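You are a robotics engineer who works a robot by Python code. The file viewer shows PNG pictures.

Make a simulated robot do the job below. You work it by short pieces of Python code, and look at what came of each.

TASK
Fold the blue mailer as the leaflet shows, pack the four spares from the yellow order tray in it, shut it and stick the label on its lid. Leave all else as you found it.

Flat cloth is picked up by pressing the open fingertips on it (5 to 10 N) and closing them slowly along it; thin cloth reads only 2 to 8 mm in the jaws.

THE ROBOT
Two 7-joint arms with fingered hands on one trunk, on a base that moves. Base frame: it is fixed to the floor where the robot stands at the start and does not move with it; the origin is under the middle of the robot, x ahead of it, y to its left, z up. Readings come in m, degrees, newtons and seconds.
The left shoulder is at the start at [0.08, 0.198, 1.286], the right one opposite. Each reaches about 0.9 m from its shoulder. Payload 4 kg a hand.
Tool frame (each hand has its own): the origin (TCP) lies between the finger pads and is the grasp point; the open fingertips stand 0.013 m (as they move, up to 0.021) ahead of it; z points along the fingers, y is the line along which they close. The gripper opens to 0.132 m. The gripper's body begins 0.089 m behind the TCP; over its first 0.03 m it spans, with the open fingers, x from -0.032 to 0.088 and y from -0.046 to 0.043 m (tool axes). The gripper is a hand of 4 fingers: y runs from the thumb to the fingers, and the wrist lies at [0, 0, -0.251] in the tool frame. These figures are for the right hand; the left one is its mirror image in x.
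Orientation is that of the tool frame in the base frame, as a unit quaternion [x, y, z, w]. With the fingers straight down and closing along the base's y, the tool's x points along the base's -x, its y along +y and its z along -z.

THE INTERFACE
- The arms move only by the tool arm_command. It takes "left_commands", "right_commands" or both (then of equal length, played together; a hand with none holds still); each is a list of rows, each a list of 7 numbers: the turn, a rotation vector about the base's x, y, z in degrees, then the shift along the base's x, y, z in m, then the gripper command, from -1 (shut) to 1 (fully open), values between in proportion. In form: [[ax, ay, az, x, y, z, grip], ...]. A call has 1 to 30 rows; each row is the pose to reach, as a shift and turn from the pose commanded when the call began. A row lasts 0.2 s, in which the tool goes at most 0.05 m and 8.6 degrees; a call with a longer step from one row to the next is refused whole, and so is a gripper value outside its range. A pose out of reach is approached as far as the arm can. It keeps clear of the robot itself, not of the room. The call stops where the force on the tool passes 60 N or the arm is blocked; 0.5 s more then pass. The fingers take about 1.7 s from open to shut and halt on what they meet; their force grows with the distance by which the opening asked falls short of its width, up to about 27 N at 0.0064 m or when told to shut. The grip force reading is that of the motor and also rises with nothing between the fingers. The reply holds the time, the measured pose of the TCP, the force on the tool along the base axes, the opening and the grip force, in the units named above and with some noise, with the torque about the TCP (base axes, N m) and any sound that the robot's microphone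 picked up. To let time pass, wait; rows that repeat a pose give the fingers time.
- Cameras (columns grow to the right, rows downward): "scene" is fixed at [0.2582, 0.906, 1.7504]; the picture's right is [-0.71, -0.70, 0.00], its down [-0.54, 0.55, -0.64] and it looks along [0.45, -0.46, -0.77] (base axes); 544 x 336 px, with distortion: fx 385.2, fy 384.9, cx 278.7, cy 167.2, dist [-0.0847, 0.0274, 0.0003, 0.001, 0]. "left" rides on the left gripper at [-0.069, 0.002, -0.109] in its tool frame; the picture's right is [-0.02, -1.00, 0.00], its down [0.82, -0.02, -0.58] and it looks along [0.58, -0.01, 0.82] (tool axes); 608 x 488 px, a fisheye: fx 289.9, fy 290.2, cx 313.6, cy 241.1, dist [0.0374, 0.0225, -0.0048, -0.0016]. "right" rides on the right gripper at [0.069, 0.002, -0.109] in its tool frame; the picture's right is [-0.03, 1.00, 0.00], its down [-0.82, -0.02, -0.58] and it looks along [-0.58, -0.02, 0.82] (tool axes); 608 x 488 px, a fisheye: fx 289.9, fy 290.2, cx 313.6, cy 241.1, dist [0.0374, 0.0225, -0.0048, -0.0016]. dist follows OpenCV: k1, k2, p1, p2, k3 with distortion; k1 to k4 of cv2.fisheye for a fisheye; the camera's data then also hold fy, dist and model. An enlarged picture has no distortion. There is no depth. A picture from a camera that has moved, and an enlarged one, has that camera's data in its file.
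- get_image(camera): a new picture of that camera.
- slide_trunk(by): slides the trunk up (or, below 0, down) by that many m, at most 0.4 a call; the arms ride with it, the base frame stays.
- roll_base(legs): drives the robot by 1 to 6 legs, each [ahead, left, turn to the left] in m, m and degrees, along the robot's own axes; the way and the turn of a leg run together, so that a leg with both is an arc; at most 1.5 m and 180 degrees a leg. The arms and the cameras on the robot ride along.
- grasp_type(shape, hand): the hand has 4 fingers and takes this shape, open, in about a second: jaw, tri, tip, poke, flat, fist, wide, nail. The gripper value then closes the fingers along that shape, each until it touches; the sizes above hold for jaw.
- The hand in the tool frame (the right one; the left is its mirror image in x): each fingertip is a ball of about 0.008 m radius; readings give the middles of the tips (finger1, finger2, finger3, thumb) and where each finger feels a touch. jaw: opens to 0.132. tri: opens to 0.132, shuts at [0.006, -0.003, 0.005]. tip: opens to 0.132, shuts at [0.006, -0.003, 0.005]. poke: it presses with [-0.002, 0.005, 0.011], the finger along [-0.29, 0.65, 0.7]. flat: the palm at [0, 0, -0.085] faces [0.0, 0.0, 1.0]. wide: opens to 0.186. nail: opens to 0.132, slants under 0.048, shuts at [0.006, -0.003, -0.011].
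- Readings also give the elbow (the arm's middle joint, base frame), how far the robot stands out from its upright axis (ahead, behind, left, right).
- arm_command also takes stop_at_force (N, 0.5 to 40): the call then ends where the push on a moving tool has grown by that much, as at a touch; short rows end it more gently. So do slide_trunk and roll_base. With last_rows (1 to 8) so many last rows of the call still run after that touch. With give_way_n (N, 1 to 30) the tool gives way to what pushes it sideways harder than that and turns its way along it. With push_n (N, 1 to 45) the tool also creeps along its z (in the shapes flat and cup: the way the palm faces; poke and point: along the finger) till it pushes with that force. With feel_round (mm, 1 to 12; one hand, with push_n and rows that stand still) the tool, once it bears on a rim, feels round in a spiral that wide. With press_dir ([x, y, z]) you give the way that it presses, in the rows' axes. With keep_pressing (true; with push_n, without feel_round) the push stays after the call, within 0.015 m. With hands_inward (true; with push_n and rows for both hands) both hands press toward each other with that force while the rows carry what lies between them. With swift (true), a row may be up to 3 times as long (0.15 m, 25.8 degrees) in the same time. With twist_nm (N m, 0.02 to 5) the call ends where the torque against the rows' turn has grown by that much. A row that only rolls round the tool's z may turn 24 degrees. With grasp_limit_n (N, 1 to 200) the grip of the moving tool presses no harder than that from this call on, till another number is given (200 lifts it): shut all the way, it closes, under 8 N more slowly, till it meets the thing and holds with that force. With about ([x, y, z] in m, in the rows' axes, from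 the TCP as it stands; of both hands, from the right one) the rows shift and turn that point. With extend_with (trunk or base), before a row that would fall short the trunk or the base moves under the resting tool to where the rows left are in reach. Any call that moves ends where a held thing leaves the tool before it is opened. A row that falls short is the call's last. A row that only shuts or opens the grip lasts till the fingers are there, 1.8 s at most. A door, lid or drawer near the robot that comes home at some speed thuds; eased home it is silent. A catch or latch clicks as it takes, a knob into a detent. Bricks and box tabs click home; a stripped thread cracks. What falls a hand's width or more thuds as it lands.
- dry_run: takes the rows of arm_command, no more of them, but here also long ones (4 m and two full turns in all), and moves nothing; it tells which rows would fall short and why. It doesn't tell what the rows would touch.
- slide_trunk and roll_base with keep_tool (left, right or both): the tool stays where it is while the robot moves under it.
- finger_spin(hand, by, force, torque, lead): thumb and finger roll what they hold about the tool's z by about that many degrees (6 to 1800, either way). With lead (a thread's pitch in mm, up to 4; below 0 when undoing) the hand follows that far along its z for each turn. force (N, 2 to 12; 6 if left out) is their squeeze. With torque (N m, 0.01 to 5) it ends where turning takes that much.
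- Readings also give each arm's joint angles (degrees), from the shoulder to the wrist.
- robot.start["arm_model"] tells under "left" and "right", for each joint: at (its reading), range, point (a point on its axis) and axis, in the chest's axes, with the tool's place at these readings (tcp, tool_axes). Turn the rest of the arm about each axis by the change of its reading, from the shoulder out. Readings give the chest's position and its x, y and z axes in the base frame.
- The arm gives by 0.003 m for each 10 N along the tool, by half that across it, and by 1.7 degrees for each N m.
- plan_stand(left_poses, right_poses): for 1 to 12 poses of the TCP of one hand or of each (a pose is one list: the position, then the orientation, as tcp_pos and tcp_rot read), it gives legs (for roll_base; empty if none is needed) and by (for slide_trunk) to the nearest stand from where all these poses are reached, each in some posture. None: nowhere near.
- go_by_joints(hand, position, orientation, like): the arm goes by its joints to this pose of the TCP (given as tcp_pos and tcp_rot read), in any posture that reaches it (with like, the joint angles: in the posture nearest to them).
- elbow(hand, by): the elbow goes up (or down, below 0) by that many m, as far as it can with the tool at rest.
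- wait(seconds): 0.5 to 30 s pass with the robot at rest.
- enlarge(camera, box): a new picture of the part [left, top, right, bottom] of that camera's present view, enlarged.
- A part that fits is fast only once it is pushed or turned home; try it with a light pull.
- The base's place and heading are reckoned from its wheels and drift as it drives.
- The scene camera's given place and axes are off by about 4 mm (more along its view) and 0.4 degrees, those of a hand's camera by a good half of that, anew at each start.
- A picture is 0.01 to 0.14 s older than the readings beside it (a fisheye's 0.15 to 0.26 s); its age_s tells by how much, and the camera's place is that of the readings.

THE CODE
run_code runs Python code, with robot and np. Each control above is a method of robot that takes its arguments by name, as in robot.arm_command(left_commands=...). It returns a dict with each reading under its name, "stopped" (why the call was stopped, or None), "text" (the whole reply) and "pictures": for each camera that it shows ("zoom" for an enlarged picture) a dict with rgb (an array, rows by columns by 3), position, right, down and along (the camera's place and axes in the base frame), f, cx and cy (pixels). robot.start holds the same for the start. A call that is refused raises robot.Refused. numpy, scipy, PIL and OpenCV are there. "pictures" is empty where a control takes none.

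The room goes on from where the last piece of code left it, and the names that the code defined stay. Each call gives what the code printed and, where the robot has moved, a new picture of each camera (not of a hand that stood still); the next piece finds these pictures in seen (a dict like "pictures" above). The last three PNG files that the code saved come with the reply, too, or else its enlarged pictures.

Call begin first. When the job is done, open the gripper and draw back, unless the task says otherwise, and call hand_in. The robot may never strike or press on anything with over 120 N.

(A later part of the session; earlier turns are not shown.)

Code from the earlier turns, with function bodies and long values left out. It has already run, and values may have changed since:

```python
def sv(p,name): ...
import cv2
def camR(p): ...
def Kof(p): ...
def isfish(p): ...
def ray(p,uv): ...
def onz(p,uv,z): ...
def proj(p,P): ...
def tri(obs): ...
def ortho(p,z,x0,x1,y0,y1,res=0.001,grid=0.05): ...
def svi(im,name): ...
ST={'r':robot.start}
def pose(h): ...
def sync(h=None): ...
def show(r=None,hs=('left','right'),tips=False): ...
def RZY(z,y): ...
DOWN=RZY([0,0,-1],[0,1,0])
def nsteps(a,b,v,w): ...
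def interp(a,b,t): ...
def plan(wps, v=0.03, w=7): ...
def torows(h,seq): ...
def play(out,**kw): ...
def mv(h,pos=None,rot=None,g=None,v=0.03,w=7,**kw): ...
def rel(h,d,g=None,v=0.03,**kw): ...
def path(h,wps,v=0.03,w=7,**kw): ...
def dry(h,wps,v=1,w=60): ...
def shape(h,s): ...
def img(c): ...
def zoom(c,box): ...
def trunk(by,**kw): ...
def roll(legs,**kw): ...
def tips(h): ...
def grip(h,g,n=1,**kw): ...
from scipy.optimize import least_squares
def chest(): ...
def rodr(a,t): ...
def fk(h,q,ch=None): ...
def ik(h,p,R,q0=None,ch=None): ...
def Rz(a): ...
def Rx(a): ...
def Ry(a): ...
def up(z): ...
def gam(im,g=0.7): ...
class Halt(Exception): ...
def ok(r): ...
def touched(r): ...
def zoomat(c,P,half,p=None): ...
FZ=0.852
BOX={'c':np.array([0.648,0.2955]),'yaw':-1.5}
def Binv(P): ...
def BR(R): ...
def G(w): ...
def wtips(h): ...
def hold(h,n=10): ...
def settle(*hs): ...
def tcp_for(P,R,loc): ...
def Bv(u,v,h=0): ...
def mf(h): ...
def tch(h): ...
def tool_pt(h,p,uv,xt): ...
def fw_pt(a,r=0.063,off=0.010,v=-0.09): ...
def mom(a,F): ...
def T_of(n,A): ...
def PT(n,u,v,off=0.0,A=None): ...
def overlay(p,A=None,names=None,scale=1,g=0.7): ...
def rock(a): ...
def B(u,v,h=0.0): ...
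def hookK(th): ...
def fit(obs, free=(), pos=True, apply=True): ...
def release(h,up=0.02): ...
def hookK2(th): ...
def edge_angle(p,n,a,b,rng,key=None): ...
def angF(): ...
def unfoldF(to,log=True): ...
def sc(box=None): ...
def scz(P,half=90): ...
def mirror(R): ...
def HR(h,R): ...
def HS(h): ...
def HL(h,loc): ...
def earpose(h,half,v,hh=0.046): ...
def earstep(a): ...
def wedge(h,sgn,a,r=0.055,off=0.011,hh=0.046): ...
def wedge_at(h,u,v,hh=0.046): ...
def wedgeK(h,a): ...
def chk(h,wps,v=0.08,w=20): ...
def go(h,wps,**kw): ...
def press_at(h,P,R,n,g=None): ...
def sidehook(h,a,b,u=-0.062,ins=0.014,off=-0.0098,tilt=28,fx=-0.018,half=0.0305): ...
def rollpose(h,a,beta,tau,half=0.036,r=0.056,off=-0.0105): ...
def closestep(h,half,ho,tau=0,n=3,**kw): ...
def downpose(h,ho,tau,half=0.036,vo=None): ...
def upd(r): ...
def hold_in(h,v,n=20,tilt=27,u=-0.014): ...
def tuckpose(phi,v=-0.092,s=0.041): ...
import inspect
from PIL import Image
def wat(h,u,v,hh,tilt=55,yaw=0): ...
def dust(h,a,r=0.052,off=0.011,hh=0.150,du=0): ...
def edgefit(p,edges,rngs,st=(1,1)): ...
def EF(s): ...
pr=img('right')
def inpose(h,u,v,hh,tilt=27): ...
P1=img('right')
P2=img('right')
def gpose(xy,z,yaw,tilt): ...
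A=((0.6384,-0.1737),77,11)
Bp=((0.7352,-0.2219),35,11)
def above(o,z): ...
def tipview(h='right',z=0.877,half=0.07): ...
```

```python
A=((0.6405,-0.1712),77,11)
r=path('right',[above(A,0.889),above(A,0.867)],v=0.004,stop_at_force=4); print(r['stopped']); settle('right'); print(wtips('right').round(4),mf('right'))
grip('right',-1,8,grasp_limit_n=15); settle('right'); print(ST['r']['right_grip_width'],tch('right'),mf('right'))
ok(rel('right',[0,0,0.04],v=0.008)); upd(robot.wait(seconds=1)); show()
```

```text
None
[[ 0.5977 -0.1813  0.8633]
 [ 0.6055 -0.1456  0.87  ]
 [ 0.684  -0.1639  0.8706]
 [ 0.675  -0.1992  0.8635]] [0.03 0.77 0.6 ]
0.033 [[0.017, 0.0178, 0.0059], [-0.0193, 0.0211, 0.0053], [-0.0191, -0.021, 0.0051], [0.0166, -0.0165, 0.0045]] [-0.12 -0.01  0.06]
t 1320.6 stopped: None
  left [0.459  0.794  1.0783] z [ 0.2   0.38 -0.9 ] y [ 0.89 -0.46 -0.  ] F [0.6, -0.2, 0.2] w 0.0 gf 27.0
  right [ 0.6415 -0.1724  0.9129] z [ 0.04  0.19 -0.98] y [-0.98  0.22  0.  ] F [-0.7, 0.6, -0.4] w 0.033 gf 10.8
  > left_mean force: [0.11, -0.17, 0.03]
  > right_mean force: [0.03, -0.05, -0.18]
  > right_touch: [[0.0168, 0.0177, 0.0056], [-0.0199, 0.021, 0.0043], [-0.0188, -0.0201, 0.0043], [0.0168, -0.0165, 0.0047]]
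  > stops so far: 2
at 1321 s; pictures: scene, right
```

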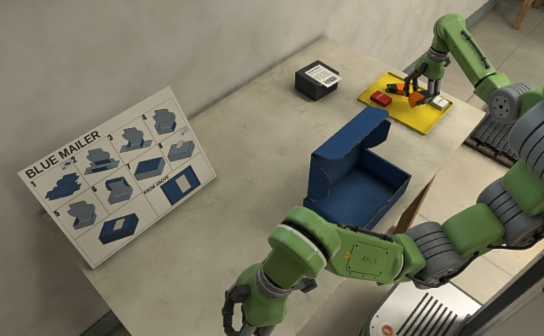

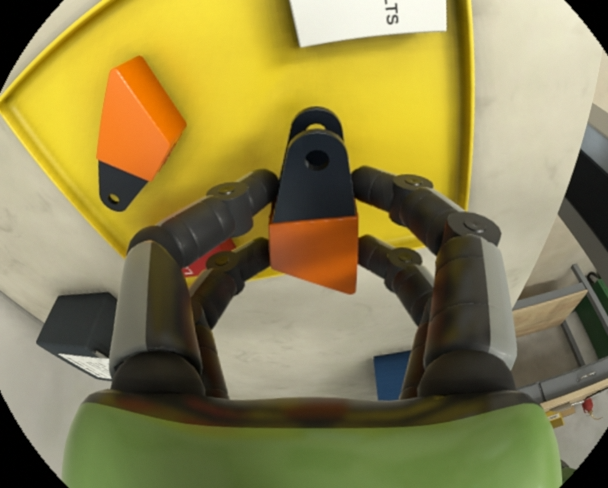

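```python
def bpose(u,v,hh,tilt=11,roll_=0,yaw=0):
    R=BR(Rx(roll_)*Rz(yaw)*Ry(-tilt)*DOWN); return tcp_for(B(u,v,hh),R,[0,0,0.005]),R
go('right',[above(A,0.98),bpose(-0.04,-0.28,0.14,15,0,15),bpose(-0.07,-0.17,0.14,18),bpose(-0.07,-0.06,0.14,18)],v=0.03,w=7); settle('right')
pr=img('right'); Image.fromarray(overlay(pr,scale=1.6,names=['F','K','lid','tuck','sR','sL','iR','iL','dR','dL'])).save('a.png'); print(ST['r']['right_grip_width'],ST['r']['right_joint angles'])
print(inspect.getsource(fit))
```

```text
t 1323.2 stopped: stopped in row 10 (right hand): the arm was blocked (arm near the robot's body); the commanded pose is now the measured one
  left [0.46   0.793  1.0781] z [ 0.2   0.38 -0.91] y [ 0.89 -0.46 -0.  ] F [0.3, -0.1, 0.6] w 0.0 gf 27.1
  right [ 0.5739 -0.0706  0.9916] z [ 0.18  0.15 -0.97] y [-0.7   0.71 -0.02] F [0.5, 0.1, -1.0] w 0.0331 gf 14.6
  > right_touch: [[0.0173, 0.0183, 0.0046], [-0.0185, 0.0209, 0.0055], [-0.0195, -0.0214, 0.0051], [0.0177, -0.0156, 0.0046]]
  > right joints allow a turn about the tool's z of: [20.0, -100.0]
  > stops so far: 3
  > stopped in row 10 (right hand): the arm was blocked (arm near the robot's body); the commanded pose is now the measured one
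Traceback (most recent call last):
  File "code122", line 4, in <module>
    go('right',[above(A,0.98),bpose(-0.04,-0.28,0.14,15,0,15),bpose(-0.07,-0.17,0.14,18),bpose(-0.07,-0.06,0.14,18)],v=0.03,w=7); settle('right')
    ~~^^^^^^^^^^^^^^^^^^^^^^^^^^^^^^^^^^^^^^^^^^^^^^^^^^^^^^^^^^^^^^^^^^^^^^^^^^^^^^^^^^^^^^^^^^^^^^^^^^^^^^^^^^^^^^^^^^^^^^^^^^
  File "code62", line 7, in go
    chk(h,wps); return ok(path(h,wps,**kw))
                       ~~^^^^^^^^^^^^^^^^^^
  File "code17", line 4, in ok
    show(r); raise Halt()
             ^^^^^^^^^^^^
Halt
at 1323 s; pictures: scene, right
```

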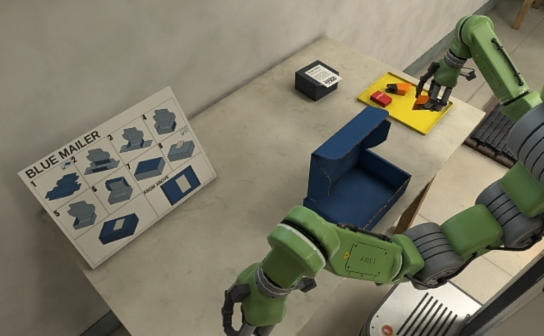

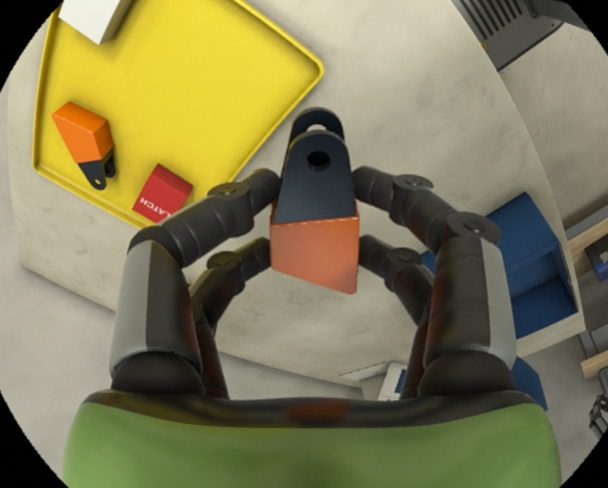

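```python
print(ST['r']['right_joint angles'],ST['r']['right_elbow'],ST['r']['chest position'],ST['r']['trunk travel left (down, up)'])
print(fk('right',ST['r']['right_joint angles'])[2].round(3))
for bx,by in ((0.1345,0.155),(0.06,0.155),(0.04,0.2),(0.04,0.28)):
    c,C=chest(); ch=(c+np.array([bx-0.1345,by-0.1547,0]),C); q=None; print(bx,by)
    for p,R in [bpose(-0.04,-0.28,0.14,15,0,15),bpose(-0.07,-0.17,0.14,18),bpose(-0.07,-0.06,0.14,18),bpose(0,-0.06,0.02,11),bpose(0,0.06,0.02,11),bpose(-0.03,0,0.02,8)]:
        q,e=ik('right',p,R,q0=q,ch=ch); print('  ',q.round(0),round(e,1))
```

```text
[12.4, -36.6, 73.3, 82.9, 68.2, -144.0, -85.0] [0.2498, -0.0497, 1.1191] [0.1434, 0.1538, 1.3661] [-0.775, 0.065]
[[ 0.223 -0.044  1.466]
 [ 0.223 -0.044  1.366]
 [ 0.125 -0.023  1.231]
 [ 0.251 -0.05   1.118]
 [ 0.351 -0.072  1.135]
 [ 0.528 -0.109  1.237]
 [ 0.54  -0.099  1.169]]
0.1345 0.155
   [  -9.  -54.   72.  102.   51. -132.  -48.] 0.0
   [ -42.  -55.   76.   97.   35. -130.   -7.] 0.0
   [ -57.  -37.   78.   75.   34. -134.   10.] 0.0
   [ -45.  -18.   58.   60.   30. -113.  -10.] 0.0
   [ -55.    7.   46.   43.   26. -109.   -2.] 0.0
   [ -52.  -10.   56.   54.   33. -116.   -1.] 0.0
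0.06 0.155
   [  -7.  -38.   74.   84.   51. -133.  -50.] 0.0
   [ -33.  -40.   76.   83.   37. -129.  -16.] 0.0
   [ -47.  -24.   74.   67.   34. -130.   -2.] 0.0
   [ -38.   -3.   51.   50.   29. -109.  -19.] 0.0
   [ -49.   21.   36.   35.   24. -102.  -11.] 0.0
   [ -45.    4.   48.   45.   31. -111.  -11.] 0.0
0.04 0.2
   [   1.  -34.   73.   80.   54. -133.  -57.] 0.0
   [ -23.  -40.   74.   85.   39. -128.  -25.] 0.0
   [ -40.  -28.   74.   71.   35. -129.   -9.] 0.0
   [ -32.   -5.   52.   53.   30. -109.  -25.] 0.0
   [ -44.   15.   40.   39.   25. -104.  -16.] 0.0
   [ -39.   -0.   50.   49.   32. -112.  -16.] 0.0
0.04 0.28
   [  15.  -31.   72.   78.   59. -136.  -68.] 0.0
   [  -8.  -44.   72.   92.   44. -128.  -39.] 0.0
   [ -29.  -38.   74.   83.   38. -129.  -20.] 0.0
   [ -22.  -14.   54.   62.   32. -111.  -34.] 0.0
   [ -36.    0.   48.   50.   29. -109.  -21.] 0.0
   [ -31.  -12.   55.   58.   34. -115.  -23.] 0.0
at 1323 s; pictures: none, as the robot has not moved
```

```python
def clr(h,wps):
    q=None; c=chest()[0]
    for w in wps:
        q,e=ik(h,w[0],w[1],q0=q); P=fk(h,q)[2]; print('  ',q.round(0),round(e,1),np.linalg.norm(P[2:4,:2]-c[:2],axis=1).round(3))
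VIA=[gpose((0.65,-0.06),1.0,25,8),gpose((0.60,0.045),1.0,5,8),bpose(-0.035,-0.20,0.14,8),bpose(-0.07,-0.14,0.14,12),bpose(-0.07,-0.06,0.14,14)]
clr('right',VIA)
```

```text
[   5.  -17.   74.   61.   61. -144.  -61.] 0.0 [0.196 0.28 ]
   [ -14.  -32.   83.   66.   53. -141.  -27.] 0.0 [0.22  0.231]
   [ -28.  -49.   86.   79.   50. -140.  -12.] 0.0 [0.26  0.213]
   [ -43.  -51.   85.   82.   43. -136.   -0.] 0.0 [0.289 0.216]
   [ -55.  -37.   84.   68.   39. -135.    9.] 0.0 [0.282 0.192]
at 1323 s; pictures: none, as the robot has not moved
```

```python
r=roll([[-0.04,0,0]]); upd(robot.wait(seconds=1.5)); sync(); print(ST['r']['robot x, y, heading'])
clr('right',VIA)
go('right',[gpose((0.60,-0.06),1.0,35,10)]+VIA[1:],v=0.03,w=7); settle('right')
pr=img('right'); Image.fromarray(overlay(pr,scale=1.6,names=['F','K','lid','tuck','sR','sL','iR','iL','dR','dL'])).save('a.png'); print(ST['r']['right_grip_width'],ST['r']['right_joint angles'])
```

```text
[0.1006, 0.1566, 0.1]
   [   4.   -6.   67.   56.   59. -142.  -62.] 0.0 [0.206 0.307]
   [ -12.  -21.   78.   60.   53. -140.  -29.] 0.0 [0.212 0.251]
   [ -24.  -39.   84.   72.   51. -141.  -14.] 0.0 [0.243 0.215]
   [ -38.  -42.   83.   76.   44. -137.   -5.] 0.0 [0.269 0.208]
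   [ -50.  -30.   80.   65.   39. -135.    4.] 0.0 [0.263 0.191]
0.0339 [-49.3, -33.5, 87.1, 59.5, 36.2, -129.6, 1.2]
at 1331 s; pictures: scene, right, left, a.png
```

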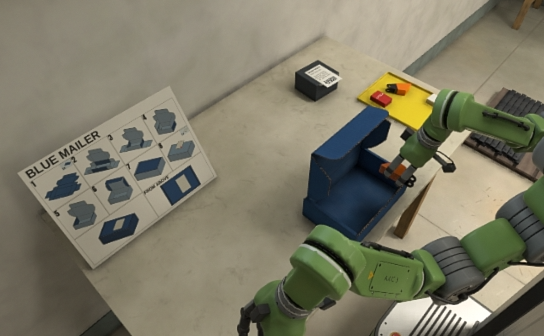

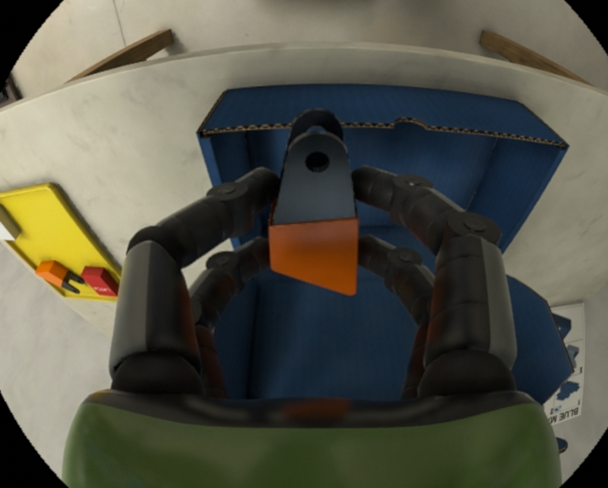

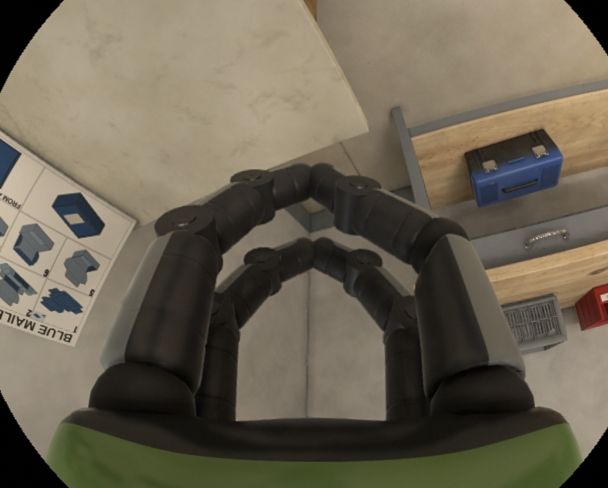

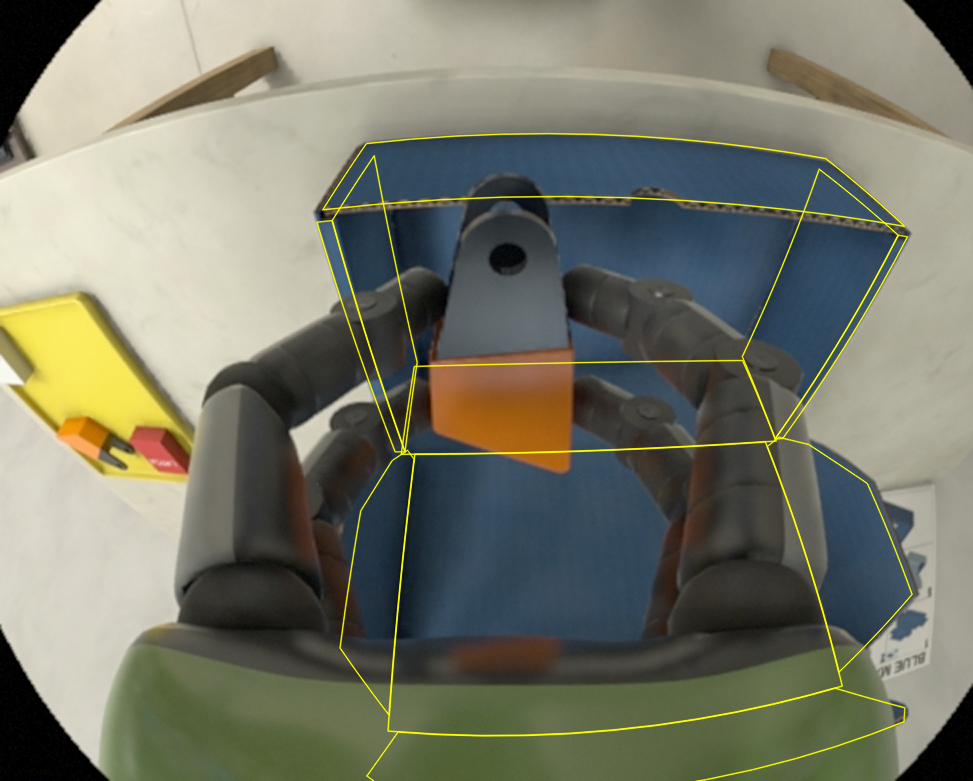

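```python
def down_line(u,v,tilt,rl,hs):
    R=Rx(rl)*Ry(-tilt); d=R.apply([0,0,-1]); return [bpose(u+d[0]/d[2]*(h-0.015),v+d[1]/d[2]*(h-0.015),h,tilt,rl) for h in hs]
W=down_line(0.0,-0.071,11,-9,[0.125,0.08,0.036,0.012])
go('right',W[:2],v=0.02,w=5); r=path('right',W[2:3],v=0.005,stop_at_force=3); print(r['stopped'])
Image.fromarray(scz(B(0,0,0.08),60)['rgb']).save('a.png')
if not r['stopped']:
    r=path('right',W[3:],v=0.002,stop_at_force=2); print(r['stopped']); settle('right'); print(Binv(wtips('right')),mf('right'),tch('right'))
```

```text
None
stopped in row 13 (right hand): the force on the tool changed by as much as was asked; the commanded pose now lies on the row's line, as far along as the tool got
[[-0.0184 -0.0511  0.0114]
 [ 0.0171 -0.0462  0.0175]
 [ 0.0168 -0.0984  0.0257]
 [-0.0187 -0.0947  0.0183]] [0.02 0.42 0.3 ] [[0.0179, 0.0178, 0.0051], [-0.0195, 0.0217, 0.0048], [-0.019, -0.0212, 0.005], [0.0168, -0.0158, 0.0052]]
at 1339 s; pictures: scene, right, a.png
```

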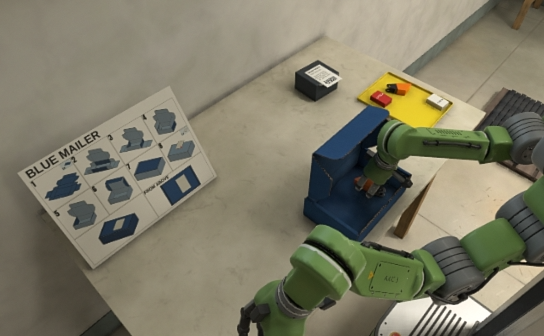

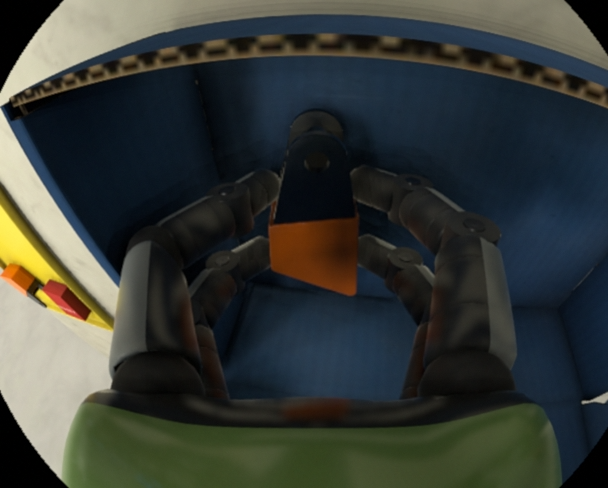

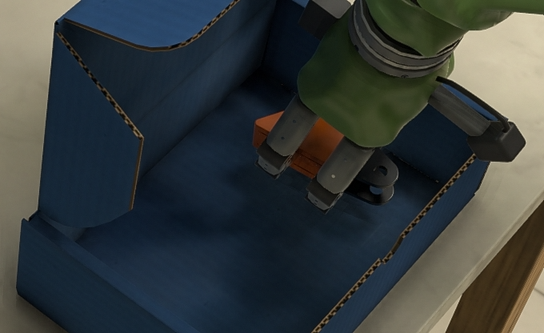

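```python
grip('right',G(0.048),5); settle('right'); print(tch('right'),mf('right'))
go('right',[W[2],W[1],W[0],bpose(-0.07,-0.06,0.14,14)],v=0.012,w=5); settle('right')
pr=img('right'); Image.fromarray(overlay(pr,scale=1.6,names=['F','K','lid','tuck','sR','sL','iR','iL','dR','dL'])).save('a.png')
Image.fromarray(scz(B(0,0,0.08),60)['rgb']).save('b.png')
```

```text
[[0.024, 0.031, 0.0136], None, None, None] [-0.4  -1.39  3.58]
at 1346 s; pictures: scene, right, a.png, b.png
```

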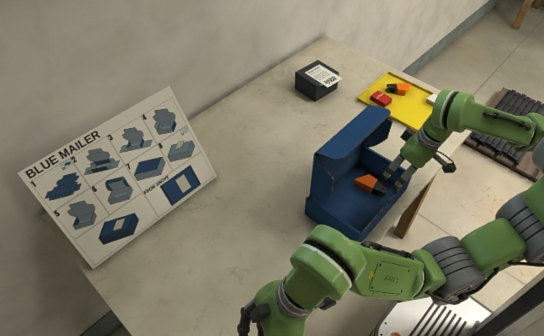

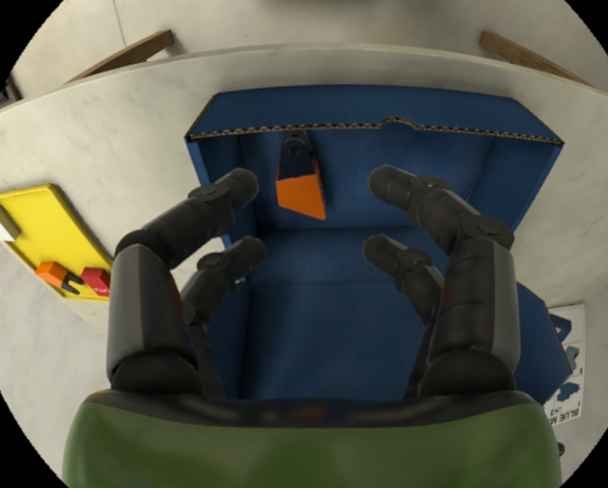

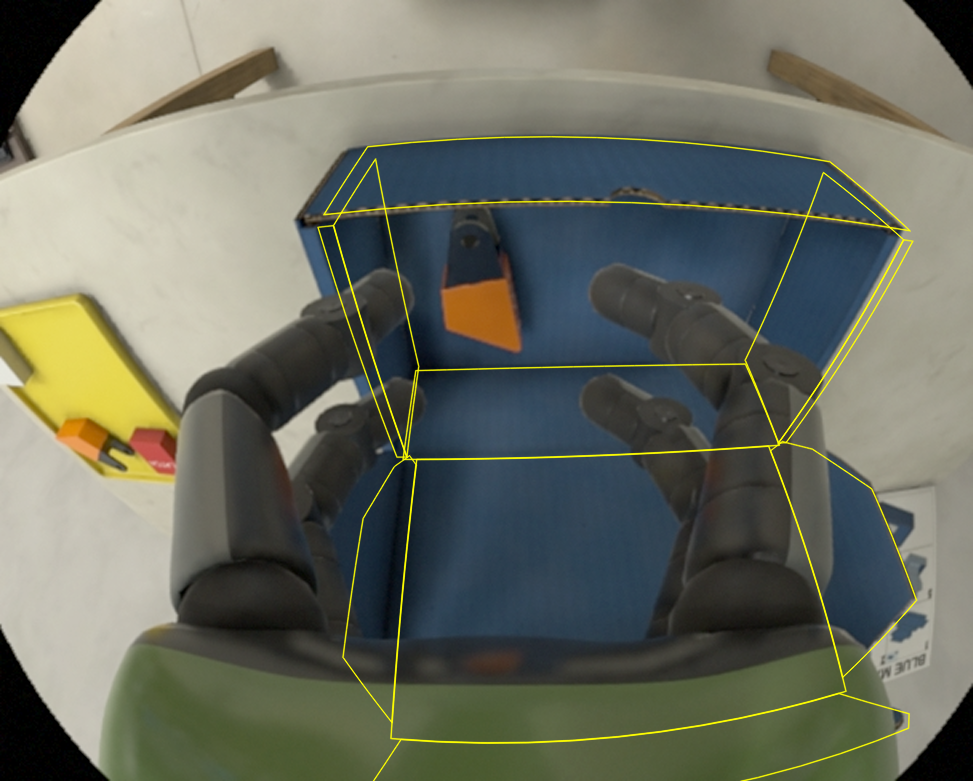

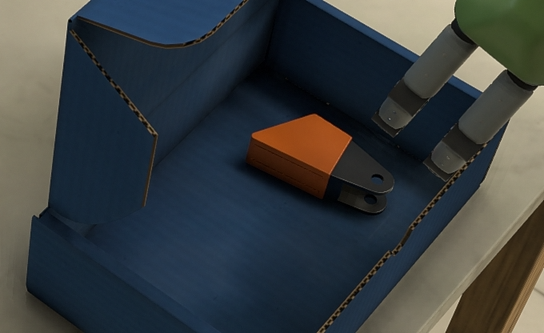

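```python
def fitc(obs,apply=True):
    b0=(BOX['c'].copy(),BOX['yaw'])
    def f(x):
        BOX['c']=np.array(x[:2])/1000; BOX['yaw']=x[2]
        return np.concatenate([proj(p,B(*c))[0]-((np.array(px)+0.5)/s-0.5) for p,px,s,c in obs])
    s=least_squares(f,np.r_[BOX['c']*1000,BOX['yaw']]); r=f(s.x); print(BOX,r.round(1))
    if not apply: BOX['c'],BOX['yaw']=b0
fitc([(pr,(298,219),1.6,(-0.0855,-0.132,0.075)),(pr,(900,228),1.6,(-0.0855,0.132,0.075)),(pr,(345,149),1.6,(-0.0855,-0.132,-0.002)),(pr,(822,157),1.6,(-0.0855,0.132,-0.002))])
def VIAS(): return [gpose((0.60,0.045),1.0,5,8),bpose(-0.035,-0.20,0.14,8),bpose(-0.07,-0.14,0.14,12),bpose(-0.07,-0.06,0.14,14)]
go('right',VIAS()[::-1][1:]+[gpose((0.68,-0.10),0.99,25,10)+(G(0.062),),above(Bp,0.95),above(Bp,0.897)],v=0.03,w=7); settle('right'); upd(robot.wait(seconds=0.5))
Image.fromarray(tipview()).save('a.png')
```

```text
{'c': array([0.5464, 0.288 ]), 'yaw': np.float64(2.240580039359975), 'tilt': 0} [-2.1  0.8  2.5  0.9  0.  -0.2  0.7  0.7]
at 1353 s; pictures: scene, right, a.png
```

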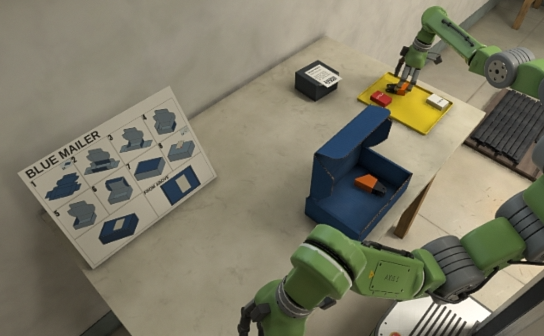

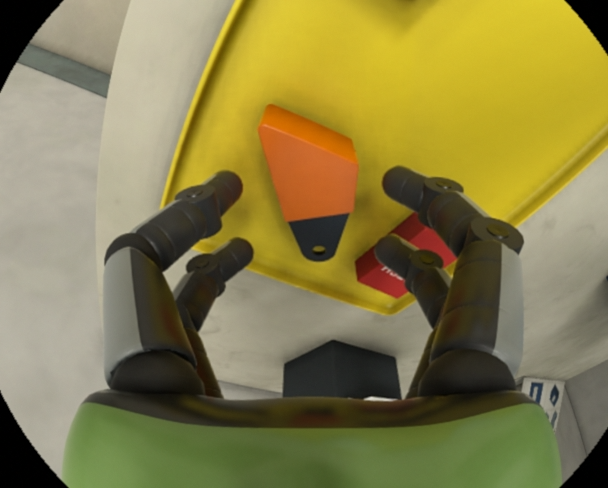

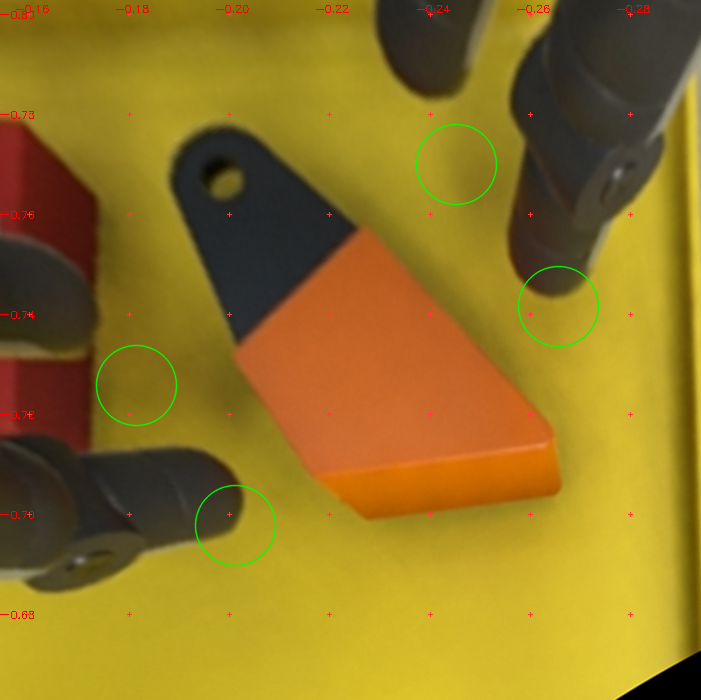

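```python
Bp=((0.7375,-0.2195),35,11)
r=path('right',[above(Bp,0.889),above(Bp,0.8665)],v=0.004,stop_at_force=4); print(r['stopped']); settle('right'); print(wtips('right').round(4),mf('right'))
grip('right',-1,8,grasp_limit_n=15); settle('right'); print(ST['r']['right_grip_width'],tch('right'),mf('right'))
ok(rel('right',[0,0,0.04],v=0.008)); settle('right'); print(ST['r']['right_grip_width'],tch('right'))
assert ST['r']['right_grip_width']>0.02
go('right',[above(Bp,0.98),gpose((0.68,-0.10),1.0,25,10)]+VIAS()+[bpose(-0.06,0.03,0.14,14)],v=0.03,w=7); settle('right')
pr=img('right'); Image.fromarray(overlay(pr,scale=1.6,names=['F','K','lid','tuck','sR','sL','iR','iL','dR','dL'])).save('a.png'); print(ST['r']['right_grip_width'],ST['r']['right_joint angles'])
```

```text
None
[[ 0.7043 -0.1955  0.8644]
 [ 0.732  -0.1756  0.8711]
 [ 0.7768 -0.2391  0.8713]
 [ 0.7487 -0.2598  0.8641]] [ 0.25  0.04 -0.36]
0.0301 [[0.019, 0.0209, 0.0048], [-0.0169, 0.0127, -0.0032], [-0.0162, -0.0143, -0.0026], [0.019, -0.0191, 0.0037]] [-0.38 -0.02  2.82]
0.0296 [[0.0192, 0.0209, 0.005], [-0.0156, 0.0117, 0.0013], [-0.0161, -0.0126, -0.0012], [0.0196, -0.0192, 0.0056]]
0.0295 [-55.8, -14.7, 85.9, 36.6, 31.0, -123.3, 4.1]
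at 1368 s; pictures: scene, right, a.png
```

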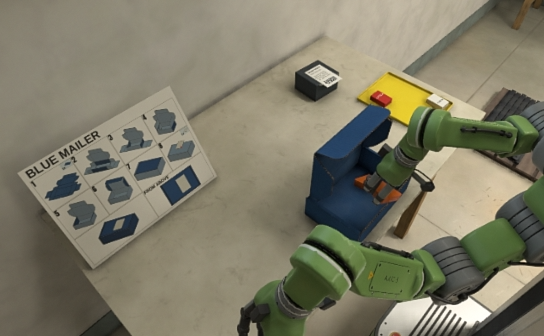

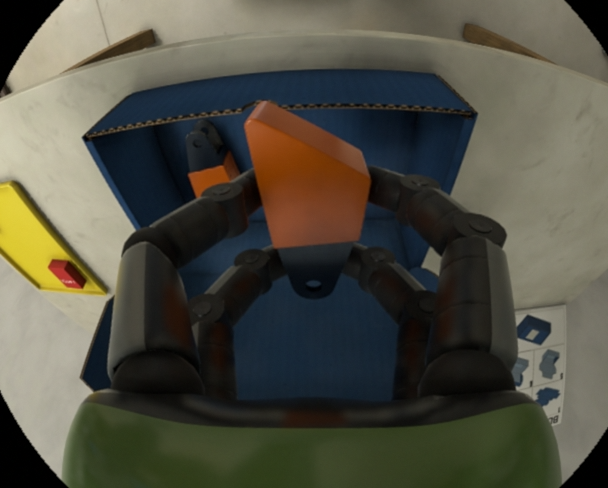

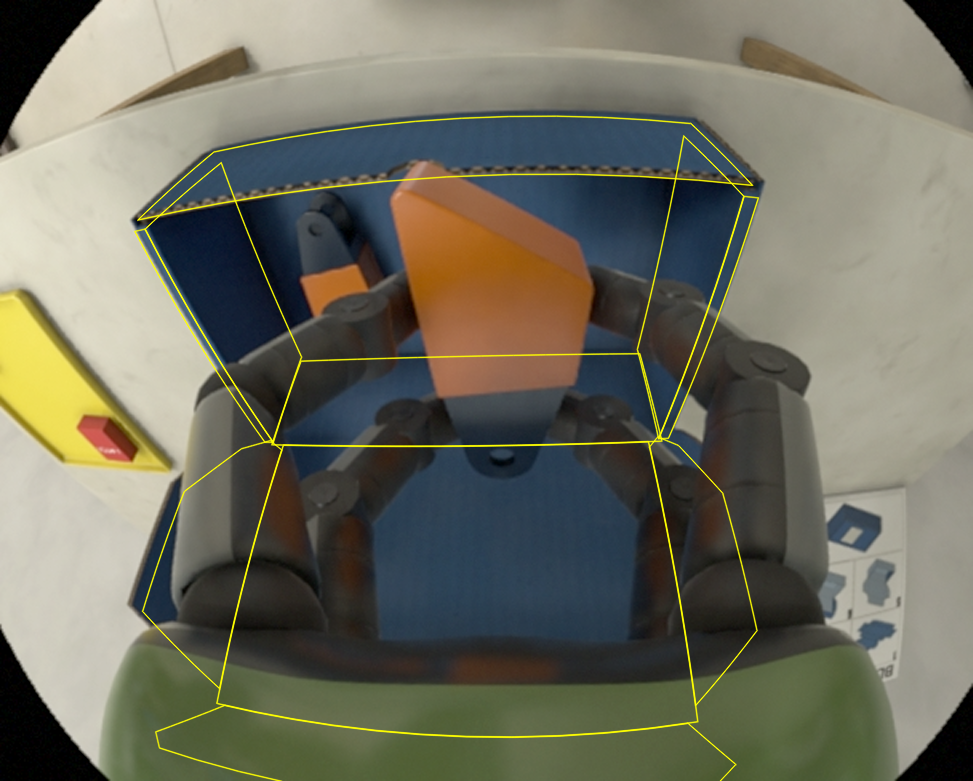

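```python
W=down_line(0.0,0.069,11,9,[0.125,0.08,0.038,0.012])
chk('right',W)
go('right',W[:2],v=0.02,w=5); r=path('right',W[2:3],v=0.005,stop_at_force=3); print(r['stopped'])
Image.fromarray(scz(B(0,0,0.08),60)['rgb']).save('a.png')
if not r['stopped']:
    r=path('right',W[3:],v=0.002,stop_at_force=2); print(r['stopped']); settle('right'); print(Binv(wtips('right')),mf('right'),tch('right'))
```

```text
None
stopped in row 12 (right hand): the force on the tool changed by as much as was asked; the commanded pose now lies on the row's line, as far along as the tool got
[[-0.0188  0.0928  0.0218]
 [ 0.0159  0.0772  0.0279]
 [ 0.0158  0.0551  0.0237]
 [-0.0183  0.0433  0.0143]] [-0.27 -0.11  0.83] [[0.0188, 0.0207, 0.0037], [-0.0161, 0.0127, 0.0012], [-0.0162, -0.0122, 0.0007], [0.0191, -0.0193, 0.0046]]
at 1375 s; pictures: scene, right, a.png
```

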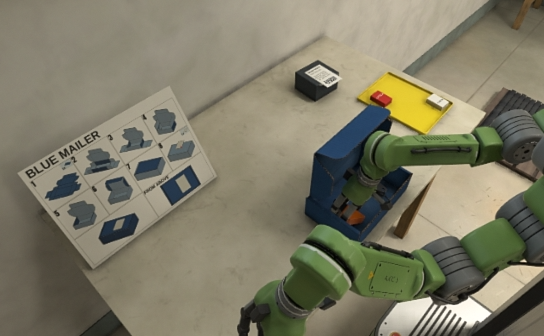

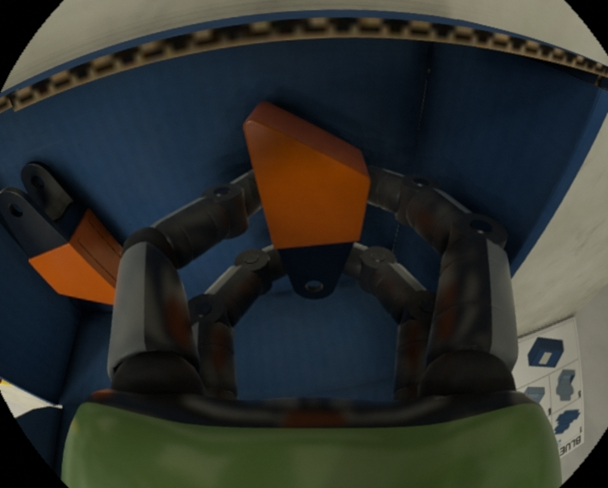

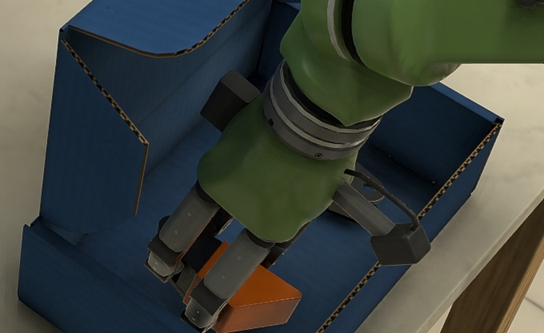

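```python
grip('right',G(0.046),6); settle('right'); print(tch('right'),mf('right'),Binv(wtips('right')))
go('right',[W[2],bpose(-0.018,0.058,0.07,13,7),bpose(-0.05,0.045,0.115,14,3),bpose(-0.07,0.0,0.14,14)],v=0.012,w=5); settle('right')
pr=img('right'); Image.fromarray(overlay(pr,scale=1.6,names=['F','K','lid','tuck','sR','sL','iR','iL','dR','dL'])).save('a.png')
z=scz(B(-0.02,0,0.16),80); Image.fromarray(z['rgb']).save('b.png')
```

```text
None [ 0.06 -0.33  0.28] [[-0.0186  0.0982  0.0222]
 [ 0.0168  0.0973  0.029 ]
 [ 0.016   0.036   0.0192]
 [-0.0185  0.0366  0.0126]]
at 1382 s; pictures: scene, right, a.png, b.png
```

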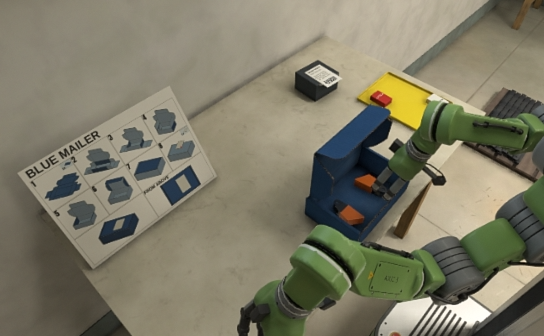

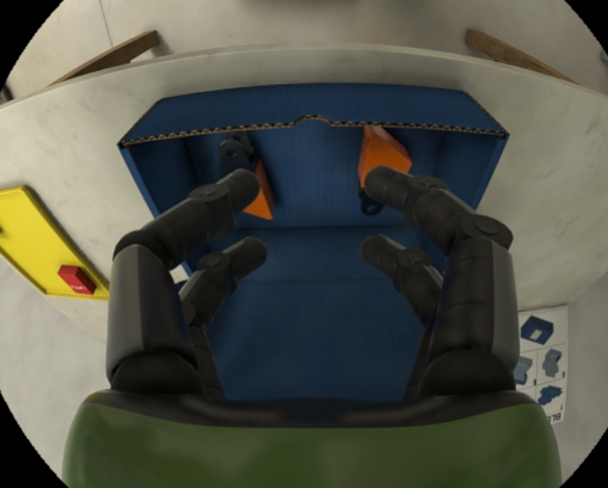

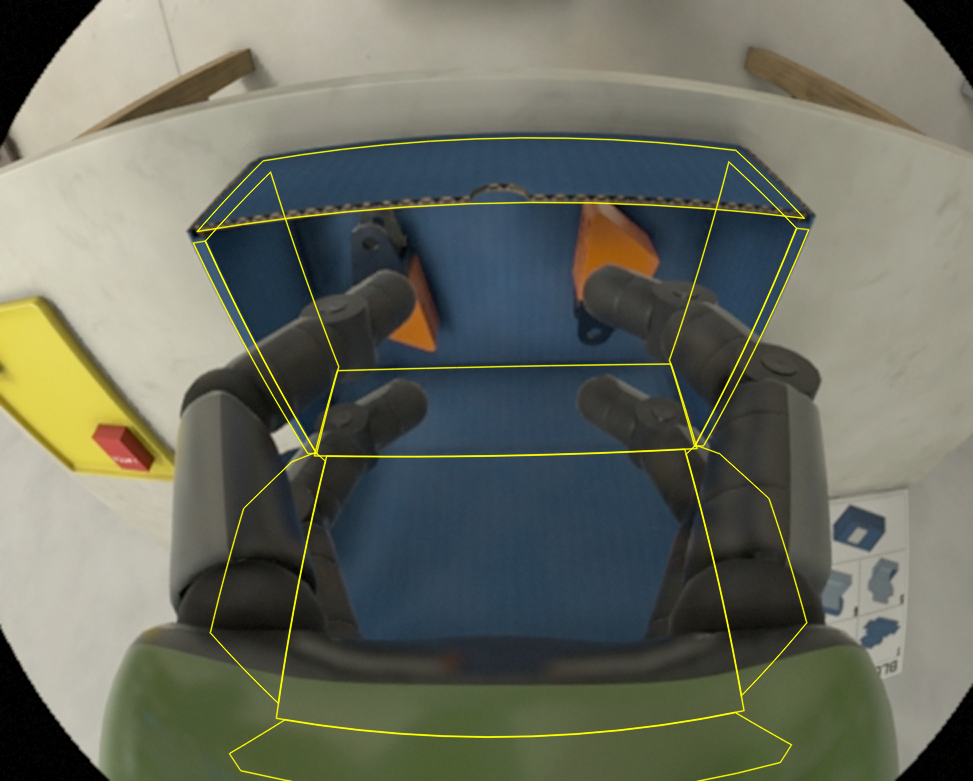

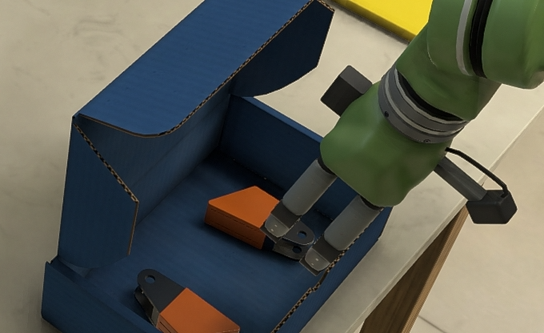

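```python
def boxview(p,hh=0.024):
    c=BOX['c']; res=0.0004; x0,x1,y0,y1=c[0]-0.11,c[0]+0.11,c[1]-0.15,c[1]+0.15
    im=np.ascontiguousarray(gam(ortho(p,FZ+hh,x0,x1,y0,y1,res,0.02),0.7))
    def L(a,b,col): 
        A_,B_=B(*a),B(*b); cv2.line(im,(int((y1-A_[1])/res),int((x1-A_[0])/res)),(int((y1-B_[1])/res),int((x1-B_[0])/res)),col,1,cv2.LINE_AA)
    for v in (-0.1225,0,0.1225): L((-0.0835,v),(0.0835,v),(255,255,0))
    for u in (-0.0835,0,0.0835): L((u,-0.1225),(u,0.1225),(255,255,0))
    for v in (-0.045,0.045): L((-0.0835,v),(0.0835,v),(0,255,0))
    return im
Image.fromarray(boxview(z)).save('b.png')
RD=((0.7497-0.006+0.002,-0.1313+0.002),-1.3,10)
go('right',VIAS()[::-1][1:]+[gpose((0.70,-0.08),0.98,0,10)+(G(0.060),),above(RD,0.94),above(RD,0.895)],v=0.03,w=7); settle('right'); upd(robot.wait(seconds=0.5))
Image.fromarray(tipview(z=0.873)).save('a.png')
```

```text
at 1389 s; pictures: scene, right, b.png, a.png
```

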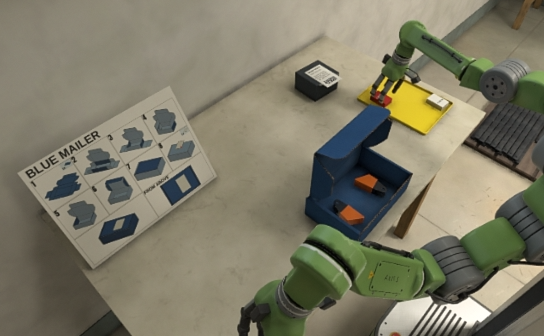

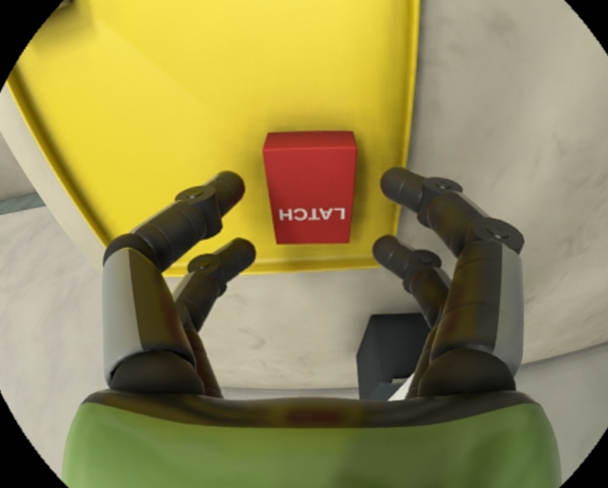

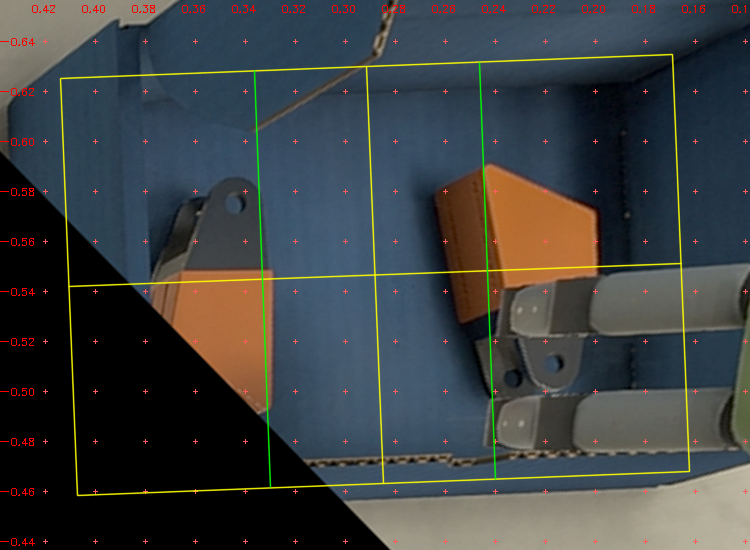

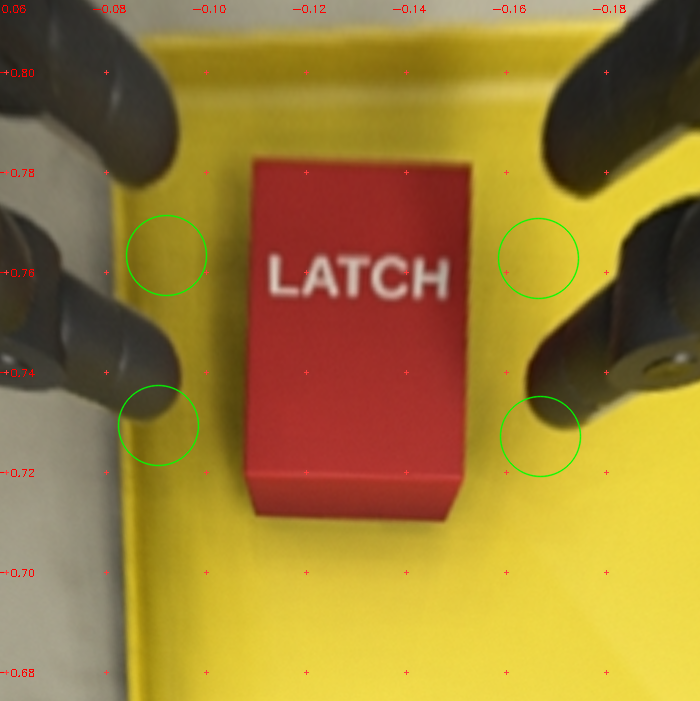

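```python
RD=((0.7460,-0.1312),-1.3,10)
go('right',[above(RD,0.892)+(G(0.051),)],v=0.004); grip('right',G(0.051),3)
r=path('right',[above(RD,0.8655)],v=0.004,stop_at_force=3); print(r['stopped']); settle('right'); print(wtips('right').round(4),mf('right'),tch('right'))
assert not r['stopped']
grip('right',-1,7,grasp_limit_n=12); settle('right'); print(ST['r']['right_grip_width'],tch('right'),mf('right'))
ok(rel('right',[0,0,0.04],v=0.008)); settle('right'); print(ST['r']['right_grip_width'],tch('right'),mf('right'))
assert ST['r']['right_grip_width']>0.03
go('right',[above(RD,0.98),gpose((0.68,-0.06),1.0,0,10)]+VIAS()+[bpose(-0.06,0.0,0.13,16)],v=0.03,w=7); settle('right')
pr=img('right'); Image.fromarray(overlay(pr,scale=1.6,names=['F','K','lid','tuck','sR','sL','iR','iL','dR','dL'])).save('a.png'); print(ST['r']['right_grip_width'],ST['r']['right_joint angles'])
```

```text
stopped in row 7 (right hand): the force on the tool changed by as much as was asked; the commanded pose now lies on the row's line, as far along as the tool got
[[ 0.7315 -0.096   0.8652]
 [ 0.7672 -0.0974  0.8705]
 [ 0.765  -0.1643  0.8716]
 [ 0.7296 -0.1621  0.8648]] [ 0.39 -0.19  2.  ] [[0.023, 0.0337, 0.0143], None, None, None]
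Traceback (most recent call last):
  File "code133", line 5, in <module>
    assert not r['stopped']
           ^^^^^^^^^^^^^^^^
AssertionError
at 1393 s; pictures: scene, right
```

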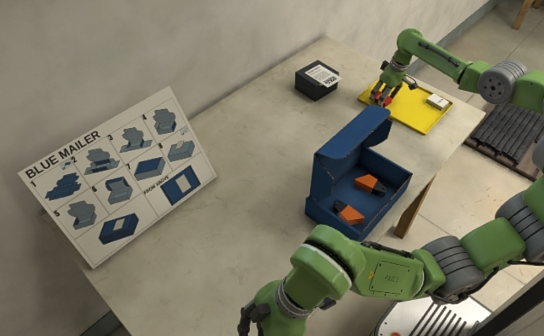

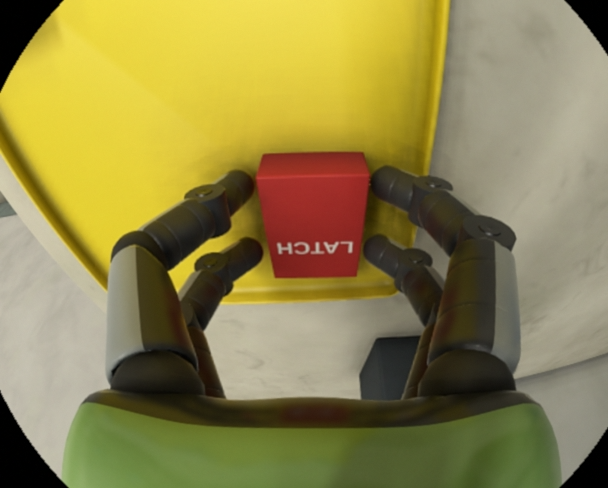

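```python
RD=((0.7450,-0.1312),-1.3,6)
ok(path('right',[above(RD,0.8675)],v=0.002,w=2)); settle('right'); print(wtips('right').round(4),mf('right'),tch('right'))
grip('right',-1,7,grasp_limit_n=12); settle('right'); print(ST['r']['right_grip_width'],tch('right'),mf('right'))
ok(rel('right',[0,0,0.04],v=0.008)); settle('right'); print(ST['r']['right_grip_width'],tch('right'),mf('right'))
assert ST['r']['right_grip_width']>0.03
go('right',[above(RD,0.98),gpose((0.68,-0.06),1.0,0,8)]+VIAS()+[bpose(-0.06,0.0,0.13,15)],v=0.03,w=7); settle('right')
pr=img('right'); Image.fromarray(overlay(pr,scale=1.6,names=['F','K','lid','tuck','sR','sL','iR','iL','dR','dL'])).save('a.png'); print(ST['r']['right_grip_width'],ST['r']['right_joint angles'])
```

```text
[[ 0.728  -0.0993  0.8635]
 [ 0.7639 -0.1011  0.8678]
 [ 0.762  -0.1681  0.8689]
 [ 0.7262 -0.1659  0.8647]] [0.07 0.03 0.02] None
0.0402 [[0.0185, 0.0214, 0.0052], [-0.0176, 0.0208, 0.0049], [-0.0189, -0.0234, 0.0046], [0.018, -0.0221, 0.0053]] [-0.09 -0.01  0.17]
0.0402 [[0.0186, 0.022, 0.0053], [-0.0181, 0.0214, 0.0051], [-0.0193, -0.0229, 0.0053], [0.0184, -0.023, 0.0056]] [ 0.12 -0.39 -0.11]
0.0394 [-53.4, -23.5, 88.0, 43.3, 30.4, -121.5, 0.9]
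at 1405 s; pictures: scene, right, a.png
```

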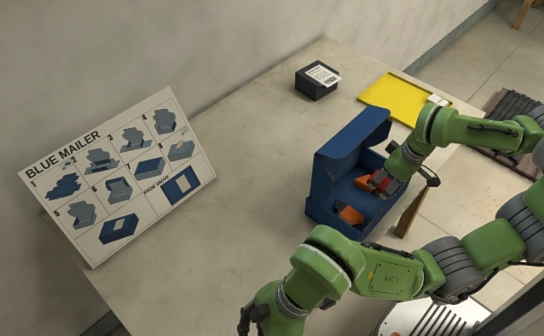

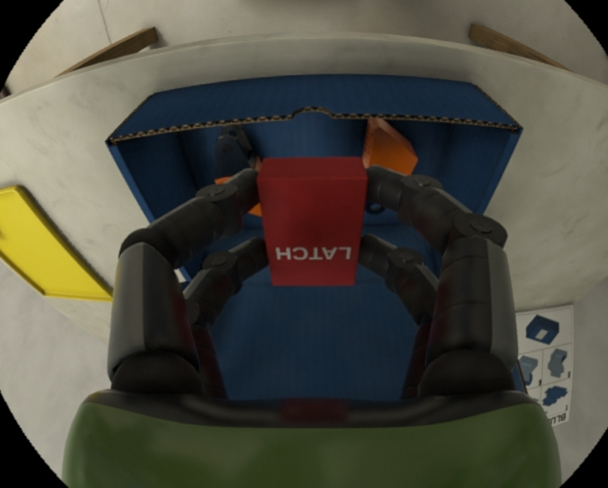

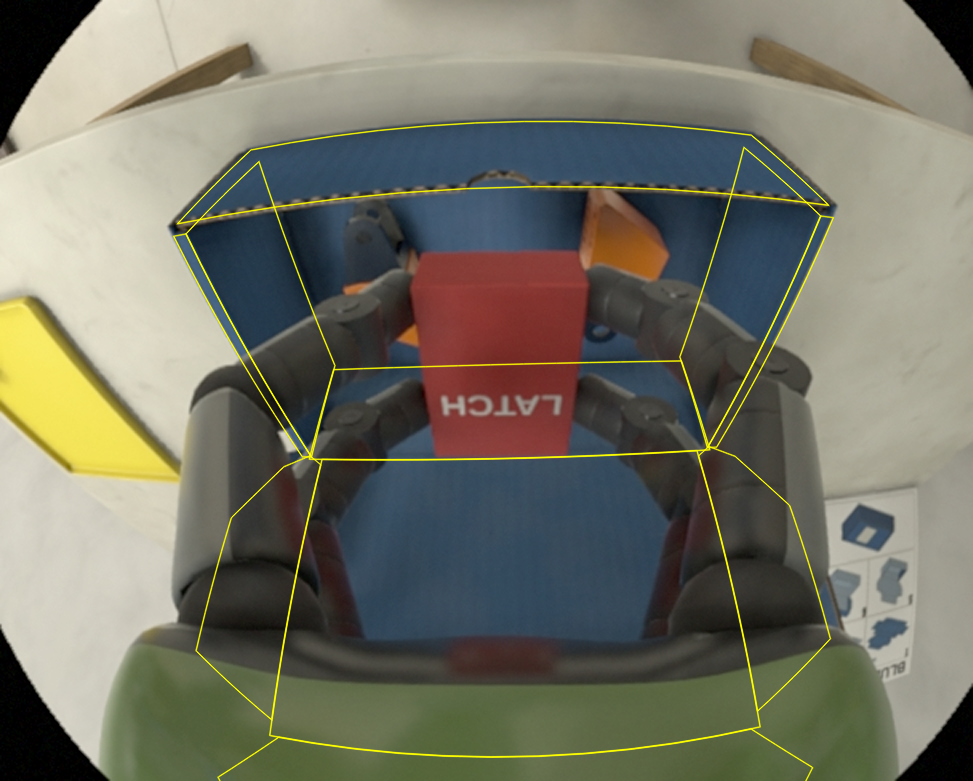

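```python
W=[bpose(-0.02,0.001,0.08,15),bpose(0.022,0.001,0.052,15),bpose(0.034,0.001,0.036,15),bpose(0.036,0.001,0.010,15)]
chk('right',W)
go('right',W[:1],v=0.015,w=5); r=path('right',W[1:3],v=0.005,stop_at_force=3); print(r['stopped'])
Image.fromarray(scz(B(0,0,0.12),70)['rgb']).save('a.png')
if not r['stopped']:
    r=path('right',W[3:],v=0.002,stop_at_force=2); print(r['stopped']); settle('right'); print(Binv(wtips('right')),mf('right'),tch('right'))
```

```text
None
stopped in row 9 (right hand): the force on the tool changed by as much as was asked; the commanded pose now lies on the row's line, as far along as the tool got
[[ 0.0181  0.0265  0.0195]
 [ 0.0526  0.0258  0.0287]
 [ 0.0534 -0.0302  0.0285]
 [ 0.0185 -0.0279  0.019 ]] [-0.33  0.02 -0.03] [[0.0194, 0.0226, 0.0045], [-0.0184, 0.0215, 0.0054], [-0.0197, -0.0228, 0.0054], [0.0183, -0.0218, 0.0051]]
at 1413 s; pictures: scene, right, a.png
```

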